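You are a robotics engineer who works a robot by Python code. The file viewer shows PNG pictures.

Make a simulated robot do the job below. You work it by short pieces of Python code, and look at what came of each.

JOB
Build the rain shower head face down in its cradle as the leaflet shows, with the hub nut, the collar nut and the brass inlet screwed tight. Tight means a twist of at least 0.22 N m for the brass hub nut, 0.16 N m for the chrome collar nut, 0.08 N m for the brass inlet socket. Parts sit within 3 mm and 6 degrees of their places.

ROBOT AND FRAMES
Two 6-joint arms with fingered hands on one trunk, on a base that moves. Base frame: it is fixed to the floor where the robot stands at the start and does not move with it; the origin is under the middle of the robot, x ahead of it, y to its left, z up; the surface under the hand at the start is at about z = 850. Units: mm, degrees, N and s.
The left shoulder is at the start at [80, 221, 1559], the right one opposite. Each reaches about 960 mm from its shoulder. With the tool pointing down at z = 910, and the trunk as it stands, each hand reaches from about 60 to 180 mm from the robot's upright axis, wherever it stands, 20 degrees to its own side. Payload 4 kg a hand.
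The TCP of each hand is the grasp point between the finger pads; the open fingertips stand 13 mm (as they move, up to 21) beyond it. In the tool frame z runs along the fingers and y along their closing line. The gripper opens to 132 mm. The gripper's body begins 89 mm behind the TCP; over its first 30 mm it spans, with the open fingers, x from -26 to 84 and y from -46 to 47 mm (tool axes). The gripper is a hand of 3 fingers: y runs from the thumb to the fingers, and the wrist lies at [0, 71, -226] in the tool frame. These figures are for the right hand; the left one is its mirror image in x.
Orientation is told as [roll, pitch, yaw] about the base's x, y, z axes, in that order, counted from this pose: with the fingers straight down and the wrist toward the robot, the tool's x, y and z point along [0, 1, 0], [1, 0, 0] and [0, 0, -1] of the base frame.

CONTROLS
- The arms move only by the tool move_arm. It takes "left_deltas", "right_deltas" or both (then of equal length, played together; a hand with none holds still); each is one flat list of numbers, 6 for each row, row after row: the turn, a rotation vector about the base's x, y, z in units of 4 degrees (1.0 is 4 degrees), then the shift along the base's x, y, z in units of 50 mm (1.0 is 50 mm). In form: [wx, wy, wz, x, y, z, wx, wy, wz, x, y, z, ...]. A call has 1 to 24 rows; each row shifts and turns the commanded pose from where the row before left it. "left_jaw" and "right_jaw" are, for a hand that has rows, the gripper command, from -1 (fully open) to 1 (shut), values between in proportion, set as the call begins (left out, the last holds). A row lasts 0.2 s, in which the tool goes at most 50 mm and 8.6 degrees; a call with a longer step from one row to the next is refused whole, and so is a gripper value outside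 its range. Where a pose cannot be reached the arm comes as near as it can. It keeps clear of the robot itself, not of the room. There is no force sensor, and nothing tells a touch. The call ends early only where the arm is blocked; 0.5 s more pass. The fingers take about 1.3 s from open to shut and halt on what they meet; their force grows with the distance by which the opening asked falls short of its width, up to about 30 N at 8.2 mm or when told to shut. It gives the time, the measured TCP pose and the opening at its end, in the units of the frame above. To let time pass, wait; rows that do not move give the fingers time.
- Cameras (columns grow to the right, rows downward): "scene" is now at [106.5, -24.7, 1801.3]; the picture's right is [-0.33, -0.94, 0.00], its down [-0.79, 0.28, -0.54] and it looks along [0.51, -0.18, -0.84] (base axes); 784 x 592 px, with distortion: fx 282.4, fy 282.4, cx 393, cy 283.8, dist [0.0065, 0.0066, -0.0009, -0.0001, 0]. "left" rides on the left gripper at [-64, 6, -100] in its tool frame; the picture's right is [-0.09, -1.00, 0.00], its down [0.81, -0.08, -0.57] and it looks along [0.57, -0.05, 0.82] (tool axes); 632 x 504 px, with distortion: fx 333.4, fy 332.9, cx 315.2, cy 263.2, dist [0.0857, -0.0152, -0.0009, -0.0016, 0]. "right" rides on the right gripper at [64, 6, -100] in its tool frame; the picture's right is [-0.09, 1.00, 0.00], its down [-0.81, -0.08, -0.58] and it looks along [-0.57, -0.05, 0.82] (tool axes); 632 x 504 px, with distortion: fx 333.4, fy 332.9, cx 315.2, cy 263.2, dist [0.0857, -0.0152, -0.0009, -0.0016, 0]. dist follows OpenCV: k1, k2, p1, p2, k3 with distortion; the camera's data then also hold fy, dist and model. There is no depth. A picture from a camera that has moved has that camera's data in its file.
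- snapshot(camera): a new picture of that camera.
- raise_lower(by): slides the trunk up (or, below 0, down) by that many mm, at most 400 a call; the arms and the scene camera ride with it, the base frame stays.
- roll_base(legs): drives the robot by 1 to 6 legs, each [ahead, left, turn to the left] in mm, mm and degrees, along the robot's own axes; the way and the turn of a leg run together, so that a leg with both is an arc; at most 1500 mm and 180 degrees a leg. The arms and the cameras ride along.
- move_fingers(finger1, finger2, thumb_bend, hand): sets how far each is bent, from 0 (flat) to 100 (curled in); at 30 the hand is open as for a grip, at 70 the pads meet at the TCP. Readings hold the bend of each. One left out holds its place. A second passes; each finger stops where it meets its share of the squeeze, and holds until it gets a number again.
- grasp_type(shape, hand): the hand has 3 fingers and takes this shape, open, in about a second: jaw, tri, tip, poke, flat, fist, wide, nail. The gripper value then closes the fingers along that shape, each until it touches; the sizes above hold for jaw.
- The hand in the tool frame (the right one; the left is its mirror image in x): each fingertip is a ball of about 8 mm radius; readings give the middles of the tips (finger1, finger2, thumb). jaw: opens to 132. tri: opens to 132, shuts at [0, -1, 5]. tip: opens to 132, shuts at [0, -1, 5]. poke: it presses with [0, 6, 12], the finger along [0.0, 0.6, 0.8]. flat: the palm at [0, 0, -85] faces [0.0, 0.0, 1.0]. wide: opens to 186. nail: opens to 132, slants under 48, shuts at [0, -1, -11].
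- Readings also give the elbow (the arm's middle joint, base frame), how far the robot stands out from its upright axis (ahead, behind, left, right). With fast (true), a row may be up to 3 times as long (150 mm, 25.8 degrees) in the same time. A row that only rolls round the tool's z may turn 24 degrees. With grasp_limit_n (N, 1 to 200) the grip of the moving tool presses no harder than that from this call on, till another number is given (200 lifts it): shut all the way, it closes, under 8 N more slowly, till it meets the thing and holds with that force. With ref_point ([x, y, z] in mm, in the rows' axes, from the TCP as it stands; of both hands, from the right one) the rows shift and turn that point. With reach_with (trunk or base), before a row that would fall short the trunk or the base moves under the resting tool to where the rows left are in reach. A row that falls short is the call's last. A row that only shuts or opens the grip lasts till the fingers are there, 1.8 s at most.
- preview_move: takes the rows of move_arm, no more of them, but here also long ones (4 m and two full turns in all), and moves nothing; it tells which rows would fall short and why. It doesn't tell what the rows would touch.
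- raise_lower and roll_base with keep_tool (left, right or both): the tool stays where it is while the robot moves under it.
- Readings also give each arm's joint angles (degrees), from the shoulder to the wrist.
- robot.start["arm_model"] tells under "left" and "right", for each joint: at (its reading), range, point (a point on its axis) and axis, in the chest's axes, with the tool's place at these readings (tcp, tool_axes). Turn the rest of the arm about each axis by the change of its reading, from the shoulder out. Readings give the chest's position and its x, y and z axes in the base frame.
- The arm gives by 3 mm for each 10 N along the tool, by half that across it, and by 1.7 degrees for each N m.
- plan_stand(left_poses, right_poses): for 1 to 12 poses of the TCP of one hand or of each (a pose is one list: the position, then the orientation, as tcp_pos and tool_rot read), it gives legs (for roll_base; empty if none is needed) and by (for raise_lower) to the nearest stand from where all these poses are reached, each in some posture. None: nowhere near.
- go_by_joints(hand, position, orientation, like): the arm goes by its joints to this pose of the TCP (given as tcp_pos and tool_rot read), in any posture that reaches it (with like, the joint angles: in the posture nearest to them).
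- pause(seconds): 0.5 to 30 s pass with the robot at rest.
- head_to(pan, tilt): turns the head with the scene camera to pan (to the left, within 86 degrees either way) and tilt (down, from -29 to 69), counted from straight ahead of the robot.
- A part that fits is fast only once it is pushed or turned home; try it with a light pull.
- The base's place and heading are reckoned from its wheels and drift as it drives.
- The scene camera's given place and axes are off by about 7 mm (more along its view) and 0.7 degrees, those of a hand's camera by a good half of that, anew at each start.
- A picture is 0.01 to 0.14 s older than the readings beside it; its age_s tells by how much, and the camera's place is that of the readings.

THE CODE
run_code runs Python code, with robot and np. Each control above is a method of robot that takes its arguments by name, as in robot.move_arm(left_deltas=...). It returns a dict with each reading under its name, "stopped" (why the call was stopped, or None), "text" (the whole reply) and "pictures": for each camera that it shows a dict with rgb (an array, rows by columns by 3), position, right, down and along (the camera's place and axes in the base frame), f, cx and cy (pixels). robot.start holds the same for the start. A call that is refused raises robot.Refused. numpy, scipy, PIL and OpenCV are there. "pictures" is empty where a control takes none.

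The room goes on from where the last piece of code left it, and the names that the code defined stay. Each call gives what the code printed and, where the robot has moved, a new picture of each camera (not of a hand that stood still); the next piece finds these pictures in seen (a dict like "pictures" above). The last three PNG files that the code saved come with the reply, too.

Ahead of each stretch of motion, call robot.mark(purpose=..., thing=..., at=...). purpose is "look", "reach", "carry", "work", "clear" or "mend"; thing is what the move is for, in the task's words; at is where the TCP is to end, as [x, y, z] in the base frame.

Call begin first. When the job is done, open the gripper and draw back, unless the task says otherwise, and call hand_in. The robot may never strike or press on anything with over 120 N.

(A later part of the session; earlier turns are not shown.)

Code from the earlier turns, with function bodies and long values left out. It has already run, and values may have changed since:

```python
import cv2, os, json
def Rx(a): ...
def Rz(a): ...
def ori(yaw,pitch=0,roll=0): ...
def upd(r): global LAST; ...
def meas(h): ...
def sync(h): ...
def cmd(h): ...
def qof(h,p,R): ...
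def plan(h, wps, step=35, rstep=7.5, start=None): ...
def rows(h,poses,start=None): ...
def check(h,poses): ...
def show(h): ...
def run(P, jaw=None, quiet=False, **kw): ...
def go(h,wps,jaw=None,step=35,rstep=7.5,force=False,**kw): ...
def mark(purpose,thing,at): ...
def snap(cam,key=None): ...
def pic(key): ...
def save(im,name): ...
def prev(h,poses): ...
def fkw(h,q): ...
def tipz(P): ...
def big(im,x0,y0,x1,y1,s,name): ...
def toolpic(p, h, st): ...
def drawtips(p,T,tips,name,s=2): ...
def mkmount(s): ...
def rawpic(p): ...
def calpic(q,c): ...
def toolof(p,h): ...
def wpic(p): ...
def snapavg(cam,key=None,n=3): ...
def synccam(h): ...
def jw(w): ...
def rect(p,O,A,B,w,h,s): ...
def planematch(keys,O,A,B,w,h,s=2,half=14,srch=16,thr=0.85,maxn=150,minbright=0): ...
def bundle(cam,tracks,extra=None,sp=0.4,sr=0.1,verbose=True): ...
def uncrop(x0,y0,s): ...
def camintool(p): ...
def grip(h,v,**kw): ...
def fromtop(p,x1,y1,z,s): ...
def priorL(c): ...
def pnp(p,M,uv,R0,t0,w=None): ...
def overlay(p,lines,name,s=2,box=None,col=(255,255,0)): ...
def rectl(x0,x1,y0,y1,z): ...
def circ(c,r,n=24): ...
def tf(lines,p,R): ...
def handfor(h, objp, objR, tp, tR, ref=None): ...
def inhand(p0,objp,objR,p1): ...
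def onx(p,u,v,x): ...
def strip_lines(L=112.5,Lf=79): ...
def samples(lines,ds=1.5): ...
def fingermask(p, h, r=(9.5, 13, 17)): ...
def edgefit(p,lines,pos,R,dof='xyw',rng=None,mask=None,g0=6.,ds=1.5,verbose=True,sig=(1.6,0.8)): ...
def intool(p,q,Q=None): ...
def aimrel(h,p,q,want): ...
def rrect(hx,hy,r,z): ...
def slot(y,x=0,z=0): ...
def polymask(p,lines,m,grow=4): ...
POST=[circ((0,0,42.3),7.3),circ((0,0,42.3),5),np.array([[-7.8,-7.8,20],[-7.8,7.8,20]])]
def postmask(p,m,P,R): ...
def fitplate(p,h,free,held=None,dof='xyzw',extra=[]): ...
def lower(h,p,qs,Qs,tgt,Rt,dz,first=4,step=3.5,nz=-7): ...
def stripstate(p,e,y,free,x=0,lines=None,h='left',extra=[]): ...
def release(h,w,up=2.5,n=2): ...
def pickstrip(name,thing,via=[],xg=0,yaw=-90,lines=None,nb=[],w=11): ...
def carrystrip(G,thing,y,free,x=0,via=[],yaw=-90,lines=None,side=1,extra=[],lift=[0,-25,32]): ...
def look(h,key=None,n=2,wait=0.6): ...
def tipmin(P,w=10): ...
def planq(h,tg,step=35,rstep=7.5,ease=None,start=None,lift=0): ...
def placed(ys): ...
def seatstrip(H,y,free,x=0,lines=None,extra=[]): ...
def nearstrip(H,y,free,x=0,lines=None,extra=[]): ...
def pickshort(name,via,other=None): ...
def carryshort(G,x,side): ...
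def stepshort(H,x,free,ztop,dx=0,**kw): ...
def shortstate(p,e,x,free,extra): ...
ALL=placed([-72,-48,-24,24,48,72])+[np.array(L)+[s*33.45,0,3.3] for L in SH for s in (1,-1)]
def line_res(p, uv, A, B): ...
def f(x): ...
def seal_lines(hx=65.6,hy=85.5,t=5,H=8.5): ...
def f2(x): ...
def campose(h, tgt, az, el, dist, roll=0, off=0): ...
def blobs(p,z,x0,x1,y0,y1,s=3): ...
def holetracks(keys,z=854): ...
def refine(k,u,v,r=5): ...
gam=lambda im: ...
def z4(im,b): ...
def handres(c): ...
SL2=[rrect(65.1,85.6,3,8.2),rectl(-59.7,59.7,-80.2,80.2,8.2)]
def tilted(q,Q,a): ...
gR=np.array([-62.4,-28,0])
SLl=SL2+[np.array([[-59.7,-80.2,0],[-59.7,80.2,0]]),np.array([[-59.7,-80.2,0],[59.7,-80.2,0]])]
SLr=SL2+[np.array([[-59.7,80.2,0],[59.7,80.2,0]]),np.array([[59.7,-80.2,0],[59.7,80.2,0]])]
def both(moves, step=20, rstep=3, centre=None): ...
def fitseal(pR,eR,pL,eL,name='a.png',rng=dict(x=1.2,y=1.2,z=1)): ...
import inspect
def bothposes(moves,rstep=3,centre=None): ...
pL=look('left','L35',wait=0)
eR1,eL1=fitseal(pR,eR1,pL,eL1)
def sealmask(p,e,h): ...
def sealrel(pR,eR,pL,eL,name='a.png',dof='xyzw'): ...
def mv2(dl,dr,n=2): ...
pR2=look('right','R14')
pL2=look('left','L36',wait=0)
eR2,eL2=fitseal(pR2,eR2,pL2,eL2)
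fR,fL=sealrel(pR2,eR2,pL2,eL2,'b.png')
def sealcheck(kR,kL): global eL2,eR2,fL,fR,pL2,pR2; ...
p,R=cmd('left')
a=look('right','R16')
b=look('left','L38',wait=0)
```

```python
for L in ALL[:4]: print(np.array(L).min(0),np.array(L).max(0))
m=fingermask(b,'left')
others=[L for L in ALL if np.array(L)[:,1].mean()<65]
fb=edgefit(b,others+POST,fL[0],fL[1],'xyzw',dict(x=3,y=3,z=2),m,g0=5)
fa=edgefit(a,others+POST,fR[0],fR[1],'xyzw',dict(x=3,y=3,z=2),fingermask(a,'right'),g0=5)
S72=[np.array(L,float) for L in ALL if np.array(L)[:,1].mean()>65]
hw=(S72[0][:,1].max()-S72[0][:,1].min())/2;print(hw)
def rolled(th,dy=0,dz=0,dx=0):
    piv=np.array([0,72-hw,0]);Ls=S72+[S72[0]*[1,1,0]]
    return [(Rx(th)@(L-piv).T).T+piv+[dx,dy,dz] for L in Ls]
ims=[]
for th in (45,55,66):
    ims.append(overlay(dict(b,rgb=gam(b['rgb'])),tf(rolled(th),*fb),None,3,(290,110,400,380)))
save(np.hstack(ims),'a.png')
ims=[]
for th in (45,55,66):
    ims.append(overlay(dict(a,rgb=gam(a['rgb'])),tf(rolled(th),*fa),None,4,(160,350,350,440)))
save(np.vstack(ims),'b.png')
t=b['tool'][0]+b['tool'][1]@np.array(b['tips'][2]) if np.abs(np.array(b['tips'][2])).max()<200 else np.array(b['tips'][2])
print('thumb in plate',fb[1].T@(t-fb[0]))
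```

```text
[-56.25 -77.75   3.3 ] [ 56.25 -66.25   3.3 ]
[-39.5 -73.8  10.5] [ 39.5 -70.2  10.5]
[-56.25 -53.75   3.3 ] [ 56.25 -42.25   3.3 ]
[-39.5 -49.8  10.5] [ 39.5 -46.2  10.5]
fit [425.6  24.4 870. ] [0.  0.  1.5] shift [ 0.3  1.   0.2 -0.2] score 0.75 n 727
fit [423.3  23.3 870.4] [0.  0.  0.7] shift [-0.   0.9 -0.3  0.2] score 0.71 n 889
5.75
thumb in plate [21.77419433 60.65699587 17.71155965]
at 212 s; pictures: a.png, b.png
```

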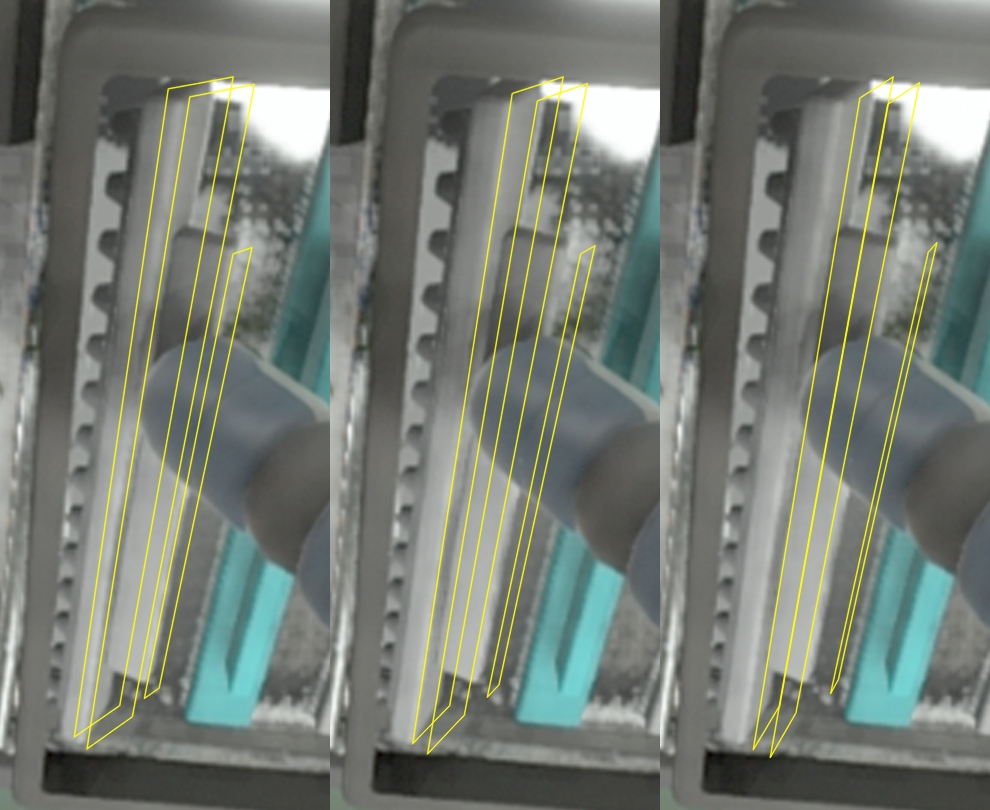

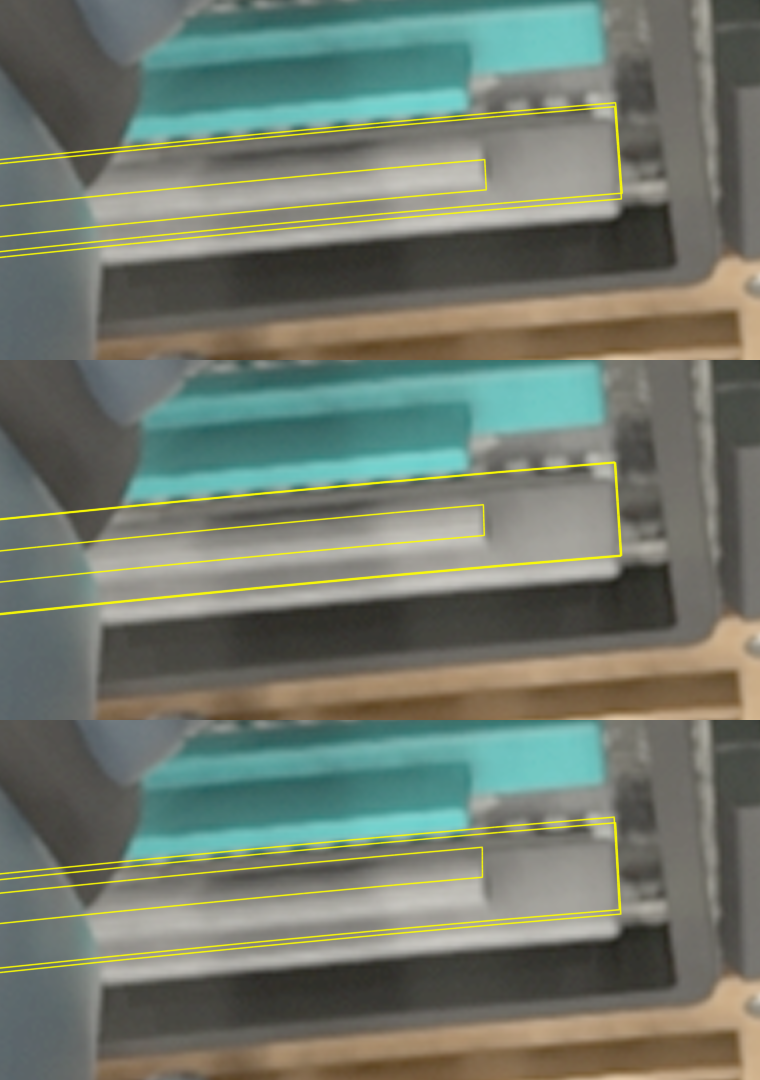

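```python
ims=[];ims2=[]
for th,dy in ((55,3.5),(62,4.2),(68,5)):
    ims.append(overlay(dict(b,rgb=gam(b['rgb'])),tf(rolled(th,dy),*fb),None,3,(290,110,400,380)))
    ims2.append(overlay(dict(a,rgb=gam(a['rgb'])),tf(rolled(th,dy),*fa),None,4,(160,350,350,440)))
save(np.hstack(ims),'a.png');save(np.vstack(ims2),'b.png')
from scipy.spatial.transform import Rotation as Rot
g0=eR2[0]+eR2[1]@gR
R0=Rot.from_euler('xyz',[2.5,4,0.3],degrees=True).as_matrix()
e1=(g0-R0@gR,R0)
e2=(fb[0]+fb[1]@(fa[1].T@(e1[0]-fa[0])),fb[1]@fa[1].T@R0)
ea,eb=fitseal(a,e1,b,e2,'c.png',dict(x=2,y=2,z=3))
for e,f in((ea,fa),(eb,fb)):
    for c in([-65,-85.6,0],[-65,85.6,0],[65,85.6,0],[65,-85.6,0]):
        print((f[1].T@(e[0]+e[1]@np.array(c)-f[0])).round(1),end=' ')
    print()
```

```text
fit [425.9  23.2 872.7] [3.1 3.7 1.2] shift [ 2.4  1.3 -1.4  0.6 -0.3  0.9] score 0.59 n 489
fit [424.5  21.3 873.7] [1.4 3.6 0.8] shift [-1.3 -1.7  0.1 -1.1 -0.4 -0.3] score 0.66 n 454
[-0.1 -4.4 14.6] [-2.2 -2.8 19.3] 2.5 17.4
[-61.8 -86.1   1.8] [-62.7  84.8  11.1] [67.  85.9  2.7] [ 67.9 -85.   -6.6] 
[-67.3 -87.7   5.8] [-64.8  83.4   9.9] [65.  81.6  1.7] [ 62.4 -89.5  -2.4]
at 212 s; pictures: a.png, b.png, c.png
```

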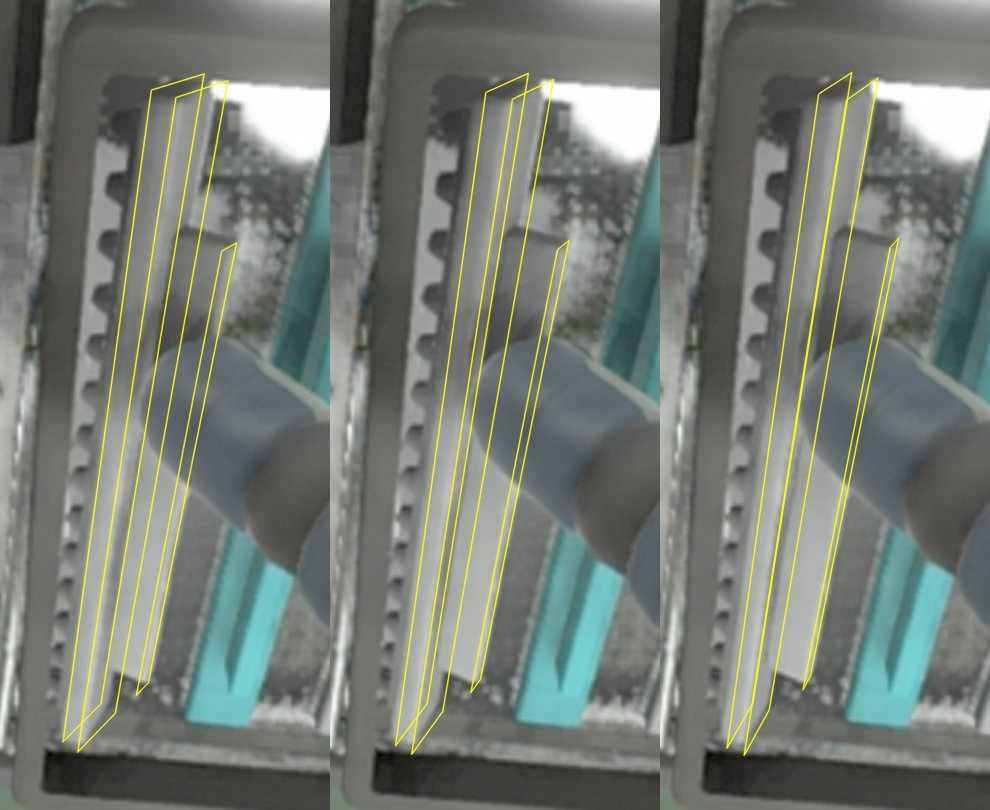

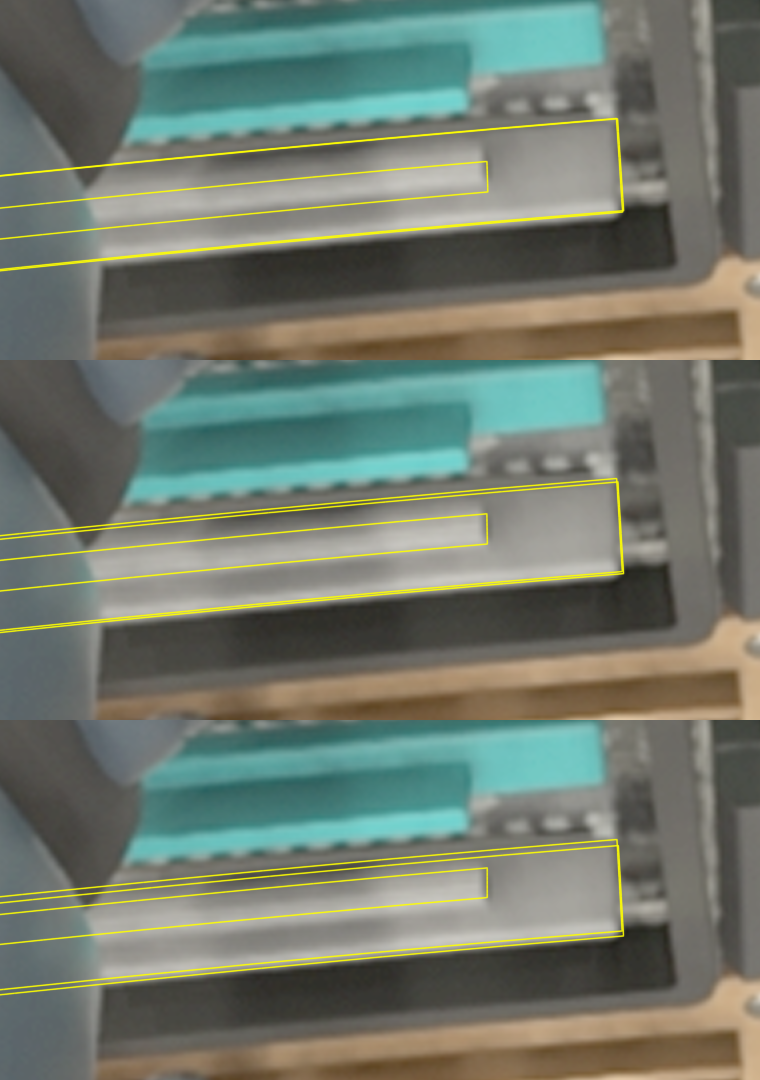

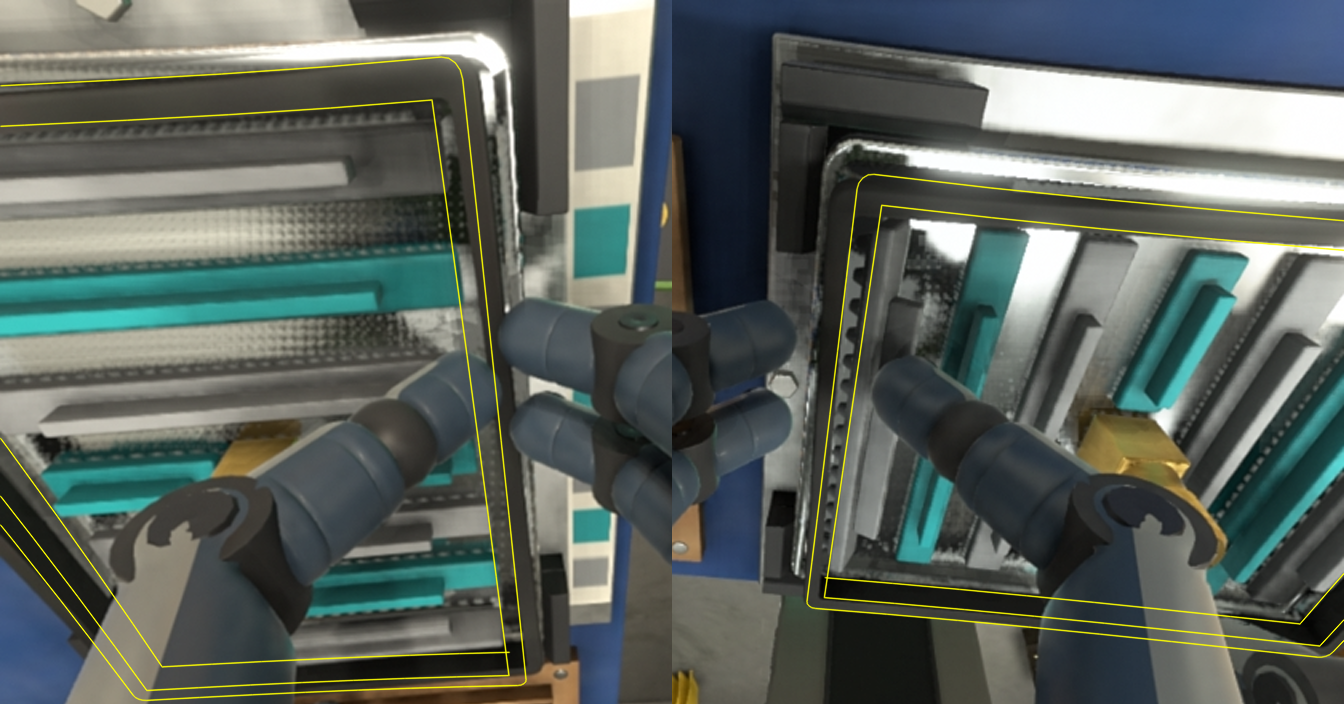

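```python
p,R=cmd('right')
run({'right':[(p+[0,0,-0.5],R),(p+[0,0,-0.5],R),(p+[0,0,-0.5],R)]},{'right':jw(9)},quiet=True)
mark('clear','black seal frame',p+[0,0,25])
go('right',[(p+[0,0,8],R,8,7),(p+[0,0,25],R,17,7)])
a=look('right','R17');b=look('left','L39',wait=0)
others=[L for L in ALL if np.array(L)[:,1].mean()<65]
fb=edgefit(b,others+POST,fb[0],fb[1],'xyzw',dict(x=3,y=3,z=2),fingermask(b,'left'),g0=5)
fa=edgefit(a,others+POST,fa[0],fa[1],'xyzw',dict(x=3,y=3,z=2),fingermask(a,'right'),g0=5)
save(np.hstack([overlay(dict(a,rgb=gam(a['rgb'])),tf(SL2,*fa),None,1.6,(0,0,420,440)),overlay(dict(b,rgb=gam(b['rgb'])),tf(SL2,*fb),None,1.6,(212,0,632,440))]),'a.png')
```

```text
right t 214.5 tcp [360.3  -5.1 916.2] rpy [-1.000e-01 -2.100e+00 -1.779e+02] err [-0.2  2.1  0.8] [0.  0.1 0.2] w 8.8 bend [68.0, 68.0, 67.0] stop None
right cam-tcp [360.9  -6.1 915.6] [  -0.    -2.  -178.1] err [0.4 1.  0.2] [-0.  0.  0.] tips [[12.1, 12.6, 6.3], [-11.6, 12.3, 4.9], [0.2, -13.0, 4.5]]
left cam-tcp [445.2 106.5 893.6] [-0.  -2.  92.2] err [-1.1 -2.2  5.5] [-0.   0.  -0.3] tips [[-11.6, 17.5, 5.1], [11.8, 17.1, 5.6], [-0.3, -17.3, 3.7]]
fit [425.9  24.3 870. ] [0.  0.  1.5] shift [ 0.3 -0.1 -0.   0. ] score 0.74 n 751
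fit [424.8  22.6 870.2] [0.  0.  0.6] shift [ 1.5 -0.6 -0.2 -0.2] score 0.77 n 1037
at 215 s; pictures: scene, right, a.png
```

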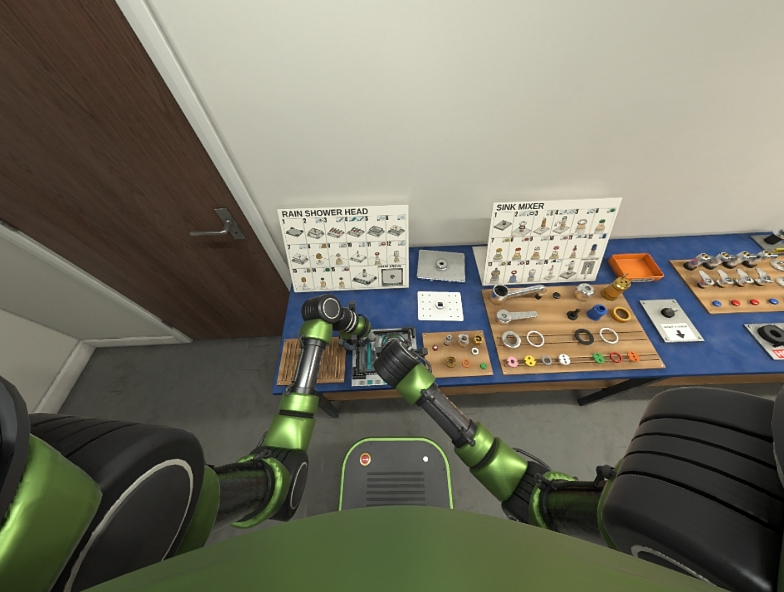

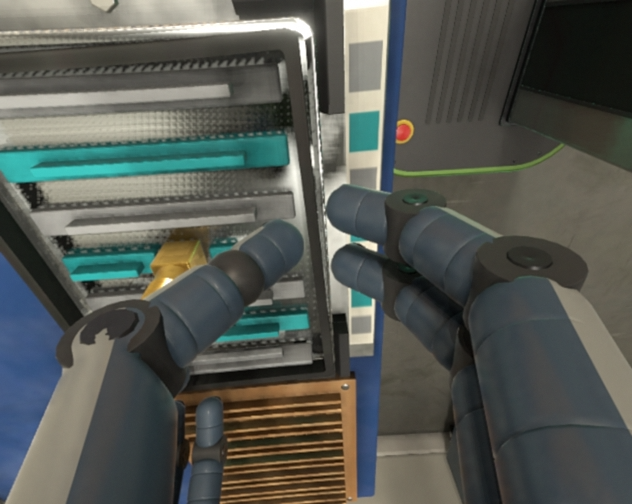

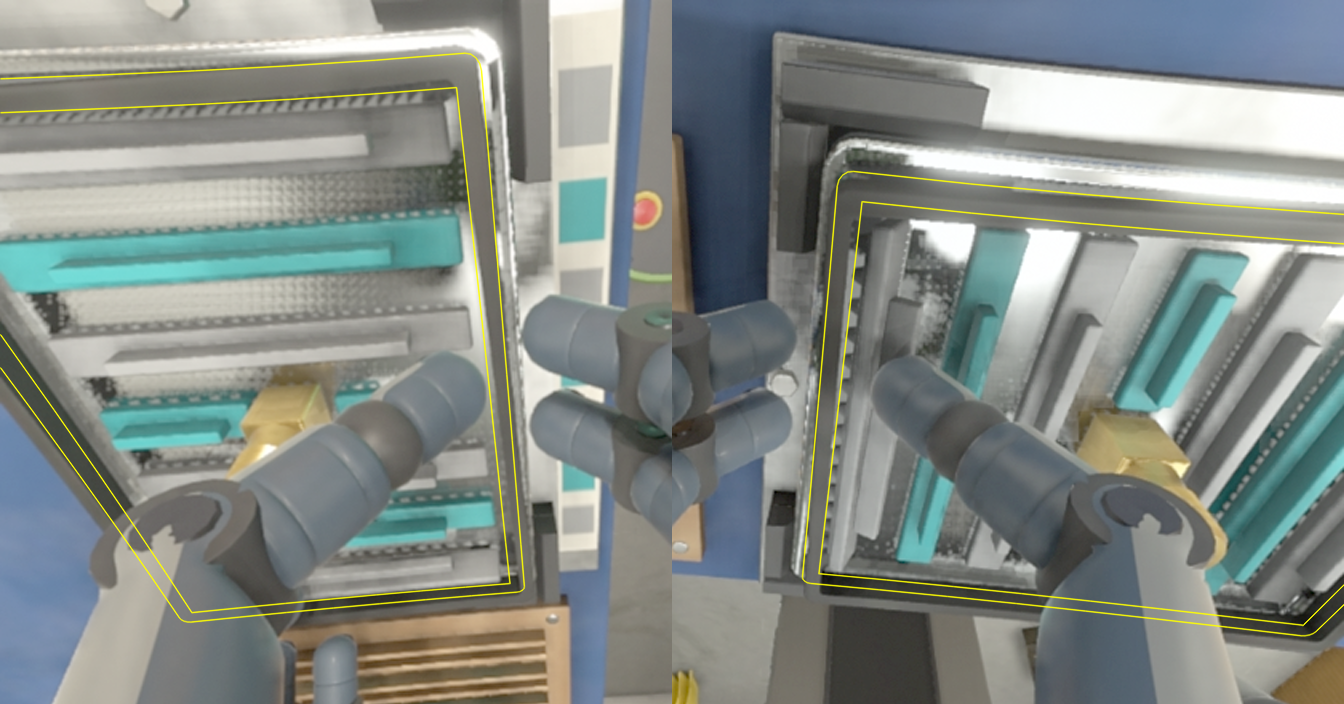

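```python
im1=cv2.resize(gam(b['rgb'])[70:420,270:400],None,fx=3,fy=3,interpolation=cv2.INTER_LANCZOS4)
im2=cv2.resize(gam(b['rgb'])[70:420,500:632],None,fx=3,fy=3,interpolation=cv2.INTER_LANCZOS4)
im3=cv2.resize(gam(a['rgb'])[70:420,250:380],None,fx=3,fy=3,interpolation=cv2.INTER_LANCZOS4)
save(np.hstack([im1,im2,im3]),'a.png')
big(gam(a['rgb']),0,0,360,400,2.6,'b.png')
def corners(e,f): return [(f[1].T@(e[0]+e[1]@np.array(c)-f[0])).round(1) for c in([-65.1,-85.6,0],[-65.1,85.6,0],[65.1,85.6,0],[65.1,-85.6,0])]
for z0,r0 in((0,0),(3,2),(6,0),(3,0)):
    Q=Rx(r0)
    ea=edgefit(a,SLr,fa[0]+[0,0,z0],fa[1]@Q,'xyzrpw',dict(x=1,y=1,z=2),fingermask(a,'right'),g0=3);print(corners(ea,fa))
    eb=edgefit(b,SLl,fb[0]+[0,0,z0],fb[1]@Q,'xyzrpw',dict(x=1,y=1,z=2),fingermask(b,'left'),g0=3);print(corners(eb,fb))
```

```text
fit [423.3  22.7 871.1] [ 0.5 -1.2  2. ] shift [-1.5  0.1  0.9  0.5 -1.2  1.5] score 0.69 n 595
[array([-64.3, -87.1,  -1.3]), array([-68.7,  84. ,   0.3]), array([61.4, 87.3,  3.1]), array([ 65.8, -83.8,   1.5])]
fit [425.5  25.  867.3] [0.1 0.1 2.5] shift [-0.3  0.7 -2.7  0.1  0.1  1. ] score 0.64 n 466
[array([-63.9, -86. ,  -2.7]), array([-66.8,  85.2,  -2.5]), array([63.3, 87.4, -2.6]), array([ 66.2, -83.8,  -2.8])]
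fit [423.1  22.7 876.3] [ 1.4 -1.2  2.1] shift [-1.7  0.1  3.1 -0.6 -1.2  1.6] score 0.76 n 591
[array([-64.3, -87.2,   2.6]), array([-69.1,  83.9,   6.8]), array([61. , 87.4,  9.6]), array([ 65.8, -83.6,   5.4])]
fit [426.7  25.1 874.6] [1.5 1.3 2.5] shift [ 0.8  0.9  1.6 -0.5  1.3  1. ] score 0.68 n 463
[array([-62.8, -85.8,   3.8]), array([-65.6,  85.3,   8.4]), array([64.6, 87.5,  5.5]), array([ 67.3, -83.6,   0.9])]
fit [423.   22.5 877.1] [ 0.5 -0.5  2.1] shift [-1.7 -0.1  0.9  0.5 -0.5  1.6] score 0.77 n 575
[array([-64.5, -87.4,   5.6]), array([-69.1,  83.7,   7. ]), array([61. , 87.3,  8.2]), array([ 65.7, -83.9,   6.8])]
fit [426.7  25.  876.8] [ 0.6 -0.2  2.7] shift [ 0.8  0.7  0.8  0.7 -0.2  1.1] score 0.75 n 445
[array([-62.6, -86.2,   5.6]), array([-65.9,  85. ,   7.6]), array([64.2, 87.5,  8. ]), array([ 67.6, -83.6,   6.1])]
fit [423.3  22.7 870.9] [ 0.4 -1.4  2. ] shift [-1.4  0.1 -2.3  0.4 -1.4  1.5] score 0.70 n 584
[array([-64.3, -87.1,  -1.6]), array([-68.7,  84. ,  -0.4]), array([61.4, 87.3,  2.9]), array([ 65.8, -83.8,   1.7])]
fit [426.3  25.  872.5] [0.4 1.1 2.6] shift [ 0.5  0.7 -0.5  0.4  1.1  1.1] score 0.66 n 455
[array([-63. , -86.1,   3.1]), array([-66.2,  85.1,   4.4]), array([64. , 87.6,  1.9]), array([ 67.2, -83.6,   0.6])]
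at 215 s; pictures: a.png, b.png
```

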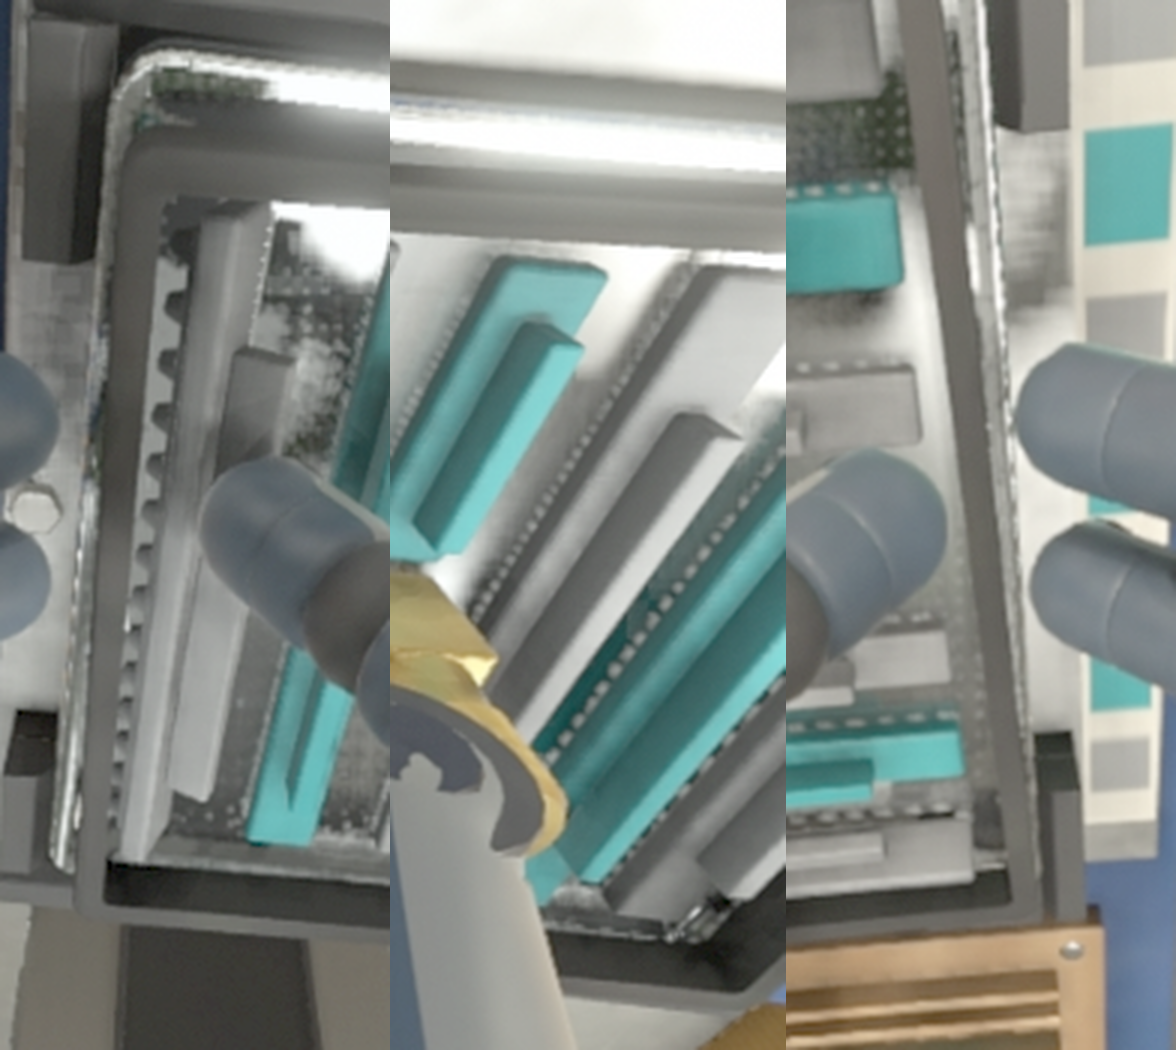

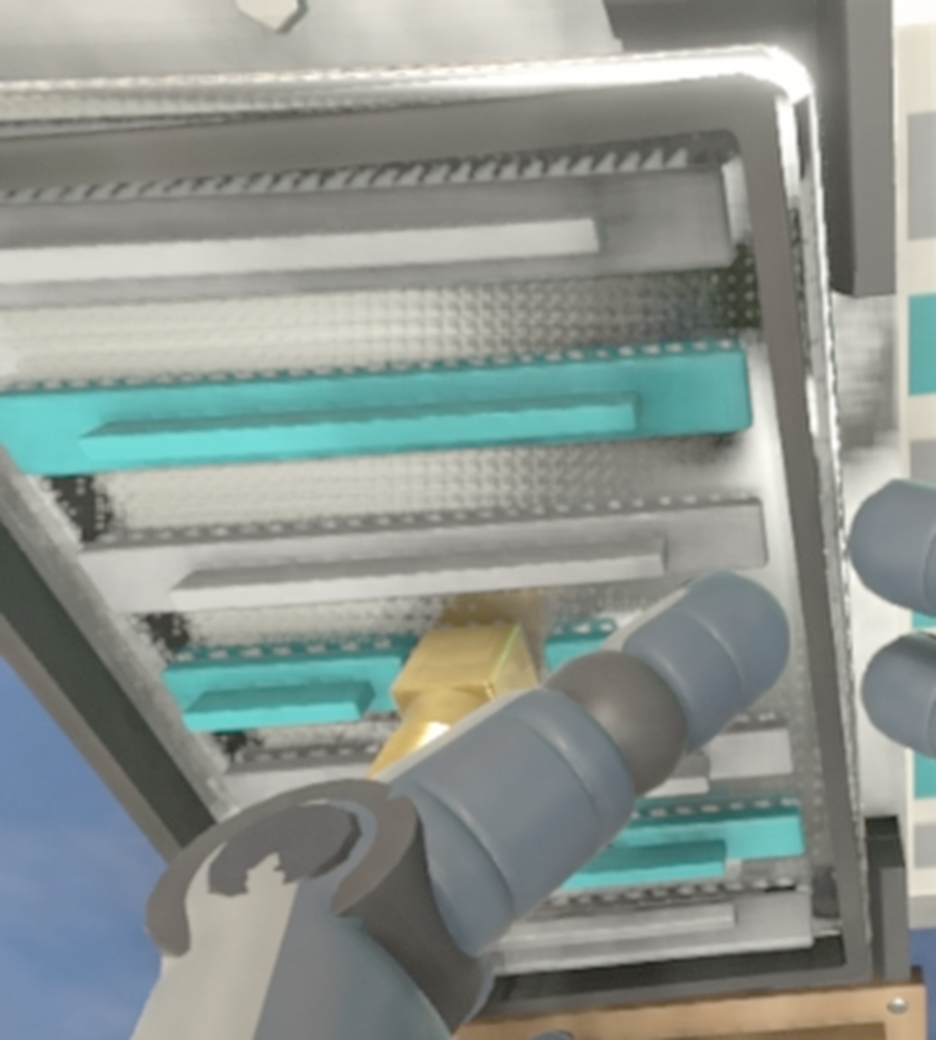

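```python
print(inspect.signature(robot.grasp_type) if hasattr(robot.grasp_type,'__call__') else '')
p,R=cmd('left');pr,Rr=cmd('right')
mark('mend','outer grey strip',p+[0,10,36])
PL=plan('left',[(p+[0,0.5,7],R,4,7),(p+[0,10,36],R,10,7)])
tg=(np.array([423.5,12,935]),ori(182.4,0.4))
PR=planq('right',tg,step=18,lift=10)
n=max(len(PL),len(PR));PL+= [PL[-1]]*(n-len(PL));PR=[cmd('right')]*(n-len(PR))+PR
print(len(PL),len(PR),tipmin(PR),check('right',PR))
run({'left':PL,'right':PR})
upd(robot.grasp_type(shape='wide',hand='right'))
a=look('right','R18');b=look('left','L40',wait=0)
big(gam(b['rgb']),240,60,560,400,3,'a.png')
```

```text
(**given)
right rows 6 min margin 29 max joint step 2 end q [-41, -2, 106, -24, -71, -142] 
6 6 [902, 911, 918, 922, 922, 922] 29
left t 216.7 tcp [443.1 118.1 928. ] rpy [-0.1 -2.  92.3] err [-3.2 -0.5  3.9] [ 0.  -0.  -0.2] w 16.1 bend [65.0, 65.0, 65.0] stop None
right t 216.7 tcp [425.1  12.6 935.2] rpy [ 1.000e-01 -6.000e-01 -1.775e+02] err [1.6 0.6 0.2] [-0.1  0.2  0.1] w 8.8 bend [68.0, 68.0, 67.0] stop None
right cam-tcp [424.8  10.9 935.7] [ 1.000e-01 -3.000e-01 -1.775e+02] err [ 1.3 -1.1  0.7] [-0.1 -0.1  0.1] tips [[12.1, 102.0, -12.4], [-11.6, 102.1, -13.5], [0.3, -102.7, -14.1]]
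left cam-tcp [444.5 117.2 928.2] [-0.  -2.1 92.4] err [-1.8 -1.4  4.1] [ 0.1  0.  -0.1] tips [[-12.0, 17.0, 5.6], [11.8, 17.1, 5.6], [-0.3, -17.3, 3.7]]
at 218 s; pictures: scene, right, left, a.png
```

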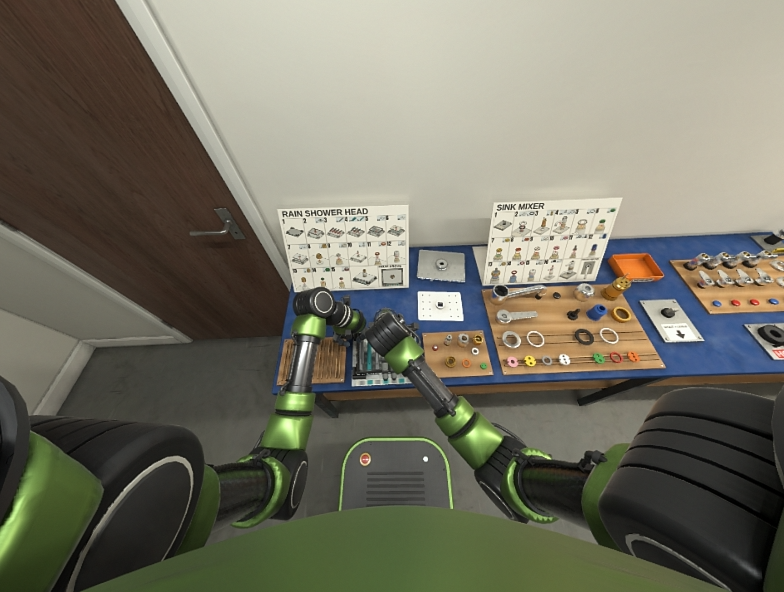

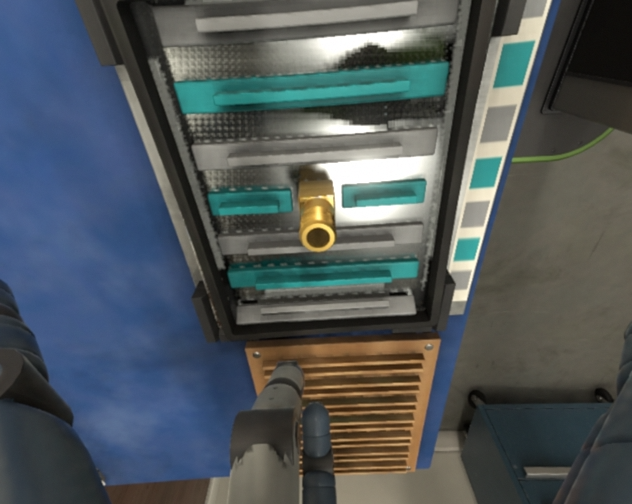

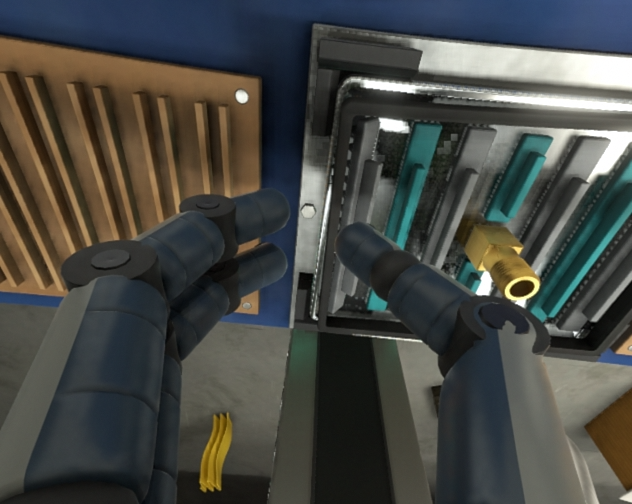

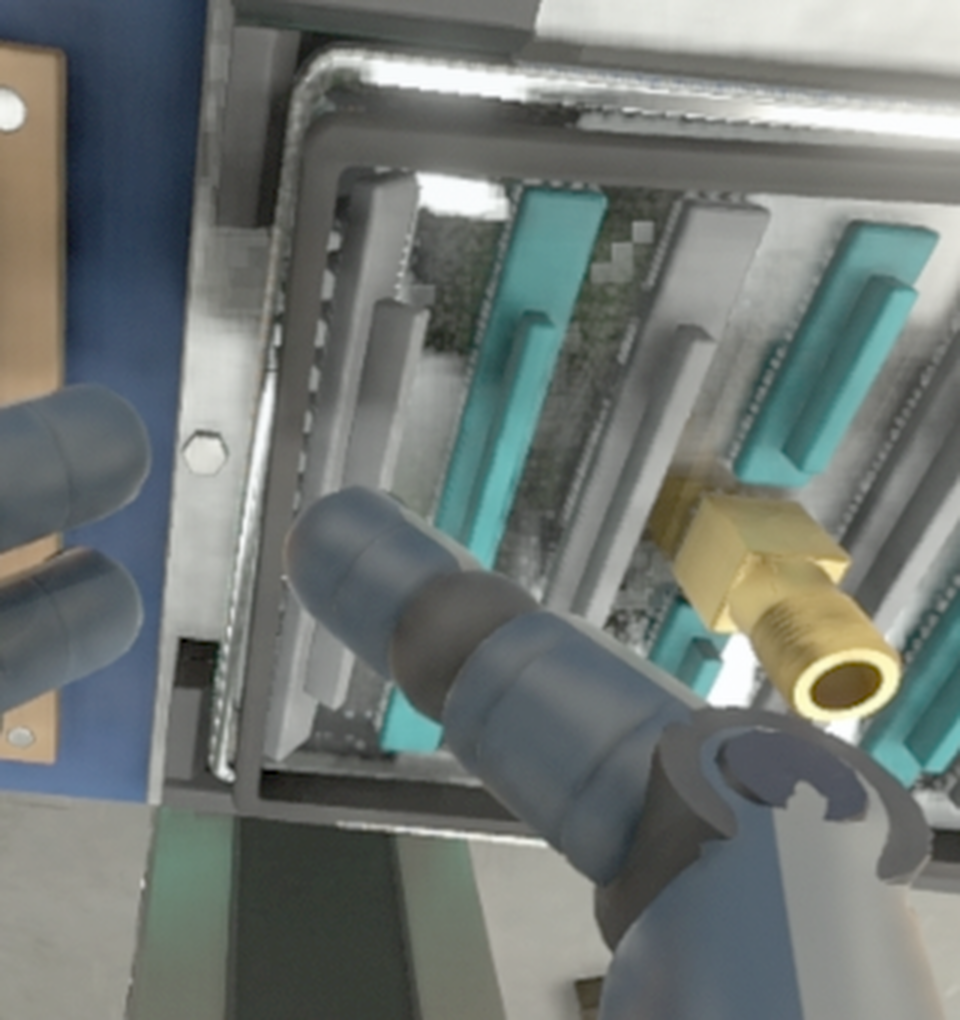

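```python
fb=edgefit(b,others+POST,fb[0],fb[1],'xyzw',dict(x=3,y=3,z=2),fingermask(b,'left'),g0=5)
fa=edgefit(a,others+POST,fa[0],fa[1],'xyzw',dict(x=3,y=3,z=2),None,g0=5)
for L in SLr: print(np.array(L).min(0),np.array(L).max(0),len(L))
ea=edgefit(a,SL2,fa[0]+[0,0,6.5],fa[1]@Rz(1.3),'xyzrpw',dict(x=2,y=2,z=1.5),None,g0=3);print(corners(ea,fa))
eb=edgefit(b,SLl,fb[0]+[0,0,6.5],fb[1]@Rz(1.2),'xyzrpw',dict(x=1.5,y=1.5,z=1.5),fingermask(b,'left'),g0=3);print(corners(eb,fb))
save(overlay(dict(a,rgb=gam(a['rgb'])),tf(SL2,*ea),None,2.8,(100,0,520,360)),'c.png')
ims=[];ims2=[]
for th,dy in ((30,3),(40,4),(50,5)):
    ims.append(overlay(dict(b,rgb=gam(b['rgb'])),tf(rolled(th,dy),*fb),None,4,(315,105,400,325)))
    ims2.append(overlay(dict(a,rgb=gam(a['rgb'])),tf(rolled(th,dy),*fa),None,5,(220,275,440,335)))
save(np.hstack(ims),'a.png');save(np.vstack(ims2),'b.png')
```

```text
fit [424.6  23.8 870.4] [0.  0.  1.6] shift [-1.3 -0.5  0.4  0.1] score 0.73 n 1049
fit [423.4  21.7 869.9] [0.  0.  0.6] shift [-1.3 -0.9 -0.3  0.1] score 0.75 n 1611
[-65.1 -85.6   8.2] [65.1 85.6  8.2] 21
[-59.7 -80.2   8.2] [59.7 80.2  8.2] 5
[-59.7  80.2   0. ] [59.7 80.2  0. ] 2
[ 59.7 -80.2   0. ] [59.7 80.2  0. ] 2
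fit [423.2  20.3 878.4] [-0.1  0.1  2.1] shift [-0.3 -1.5  2.  -0.1  0.1  0.2] score 0.80 n 586
[array([-63.1, -88.7,   8.8]), array([-67.6,  82.4,   8.5]), array([62.5, 85.8,  8.3]), array([ 67.1, -85.3,   8.6])]
fit [426.   24.4 876.1] [0.3 0.4 3.3] shift [ 1.4  0.7 -0.8  0.3  0.5  0.5] score 0.76 n 488
[array([-61.1, -86.9,   5.7]), array([-66.2,  84.2,   6.8]), array([64. , 88.1,  5.7]), array([ 69.1, -83. ,   4.7])]
at 218 s; pictures: c.png, a.png, b.png
```

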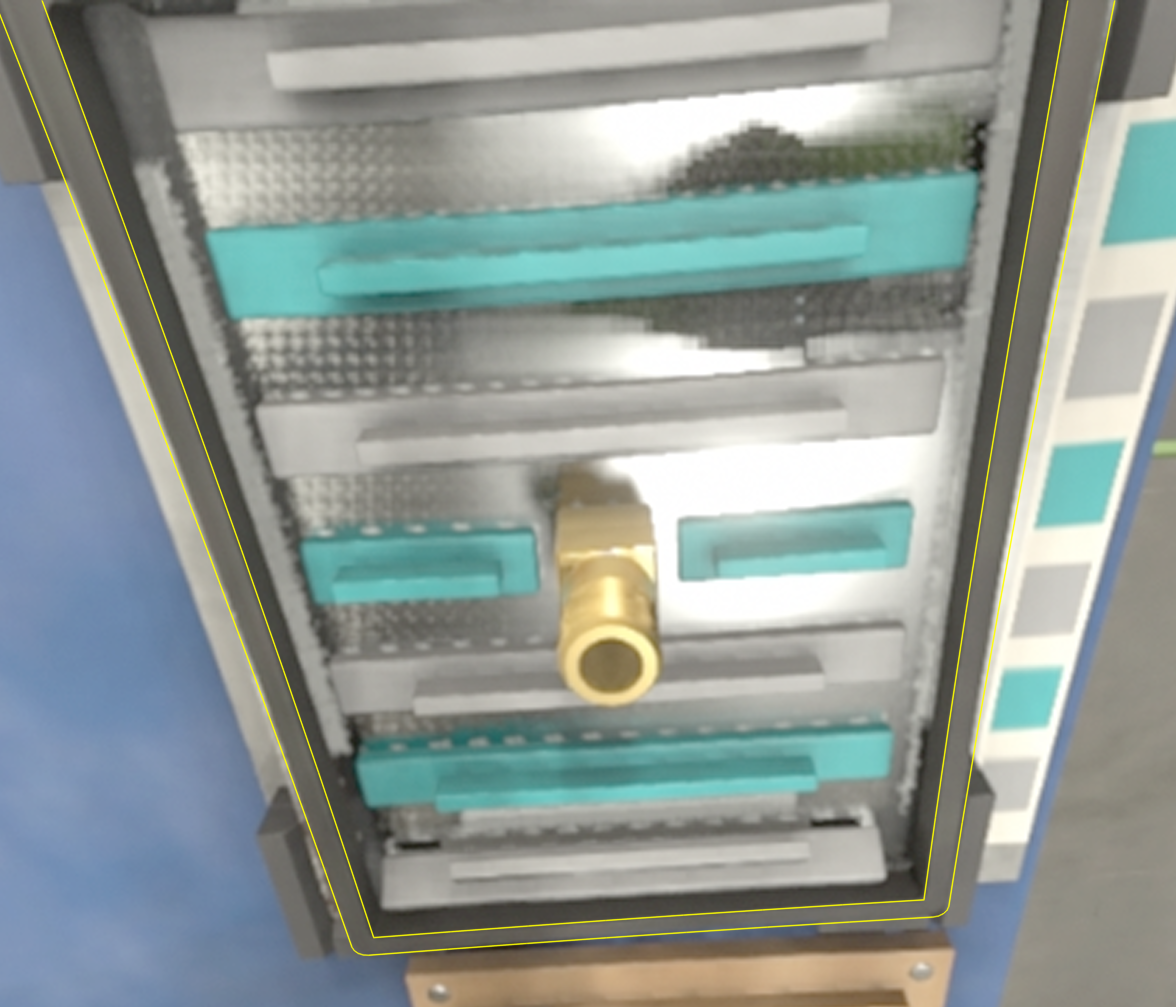

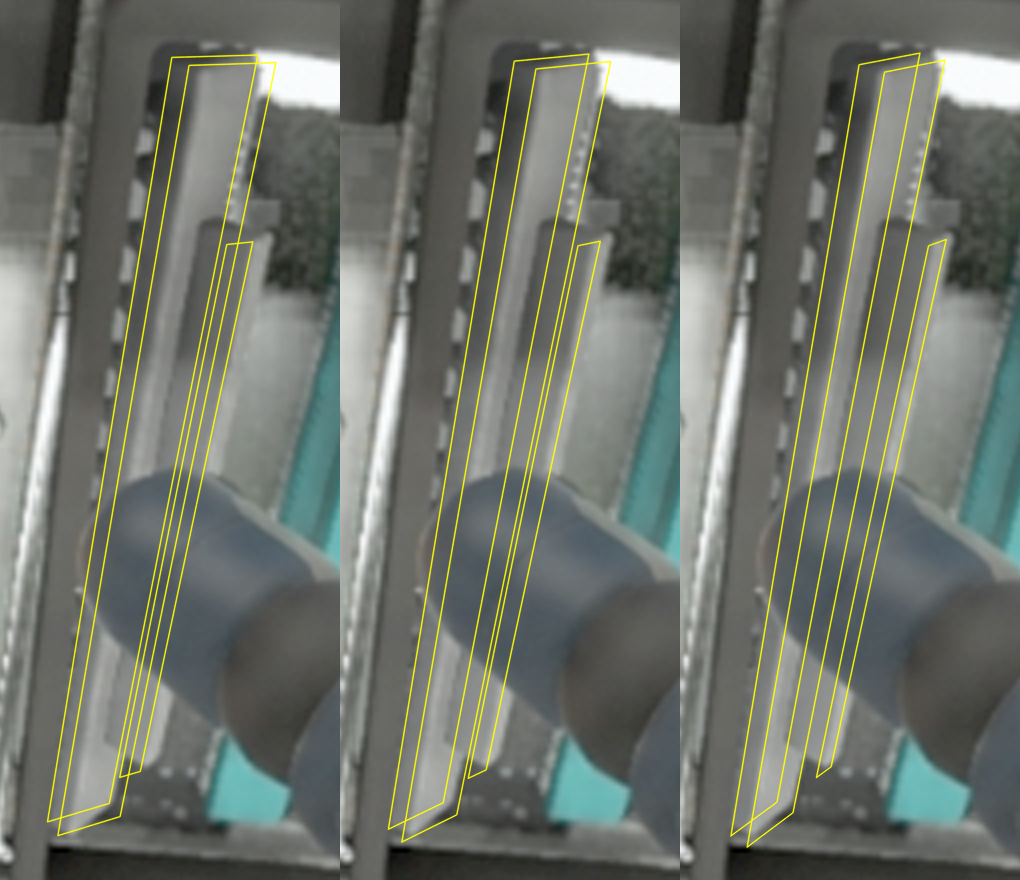

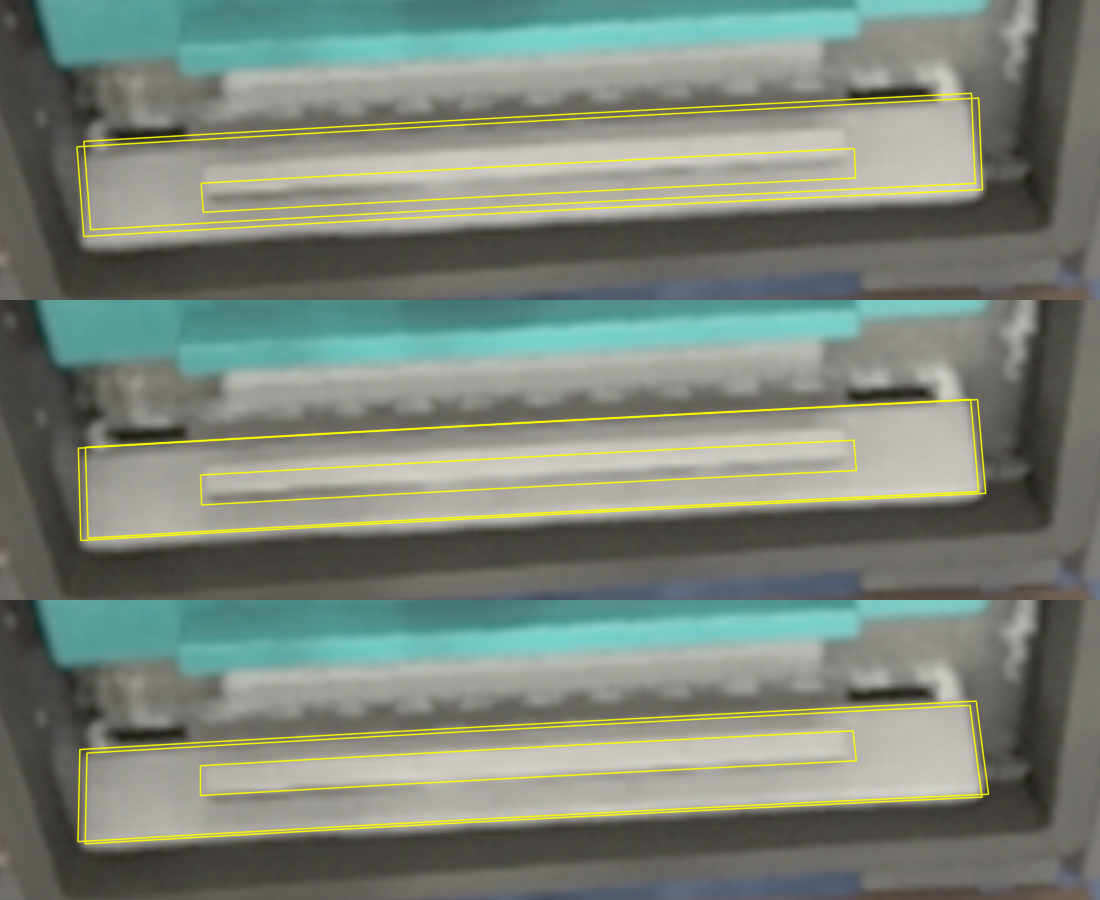

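```python
jww=lambda w:1-2*w/186
mark('mend','black seal frame',[423.2,20.5,889])
Rg=ori(182.1,0.3)
ctr=np.array([423.2,21.0,888.8])
go('right',[(ctr+[-0.8,0.5,18],Rg,14,7),(ctr+[-0.8,0.5,0],Rg,7,7)],jaw=jww(146))
a=look('right','R19')
fa=edgefit(a,others+POST,fa[0],fa[1],'xyzw',dict(x=3,y=3,z=2),None,g0=5)
ea=edgefit(a,SL2,ea[0],ea[1],'xyzrpw',dict(x=2.5,y=2.5,z=2),None,g0=3);print(corners(ea,fa),intool(a,ea[0]+[0,0,8.2]))
save(overlay(dict(a,rgb=gam(a['rgb'])),tf(SL2,*ea),None,2),'a.png')
```

```text
right t 220.0 tcp [421.8  22.4 888.7] rpy [   0.    -0.5 -177.5] err [-0.6  0.9 -0.1] [-0.   0.2  0.4] w 142.1 bend [26.0, 25.0, 30.0] stop None
right cam-tcp [421.7  22.2 888.4] [  -0.    -0.4 -177.5] err [-0.7  0.7 -0.4] [-0.   0.1  0.4] tips [[12.6, 81.5, 1.4], [-11.6, 80.9, 1.3], [0.3, -81.7, -0.6]]
fit [423.5  22.9 871.3] [0.  0.  0.6] shift [0.  1.2 1.4 0. ] score 0.71 n 1398
fit [423.5  22.3 878.4] [-0.1  0.2  2. ] shift [ 0.3  2.1 -0.   0.   0.1 -0.1] score 0.75 n 542
[array([-63. , -87.7,   7.4]), array([-67.1,  83.4,   7.2]), array([63.1, 86.5,  6.8]), array([ 67.1, -84.7,   7. ])] [-0.07570984 -1.80108226  1.77155364]
at 221 s; pictures: scene, right, a.png
```

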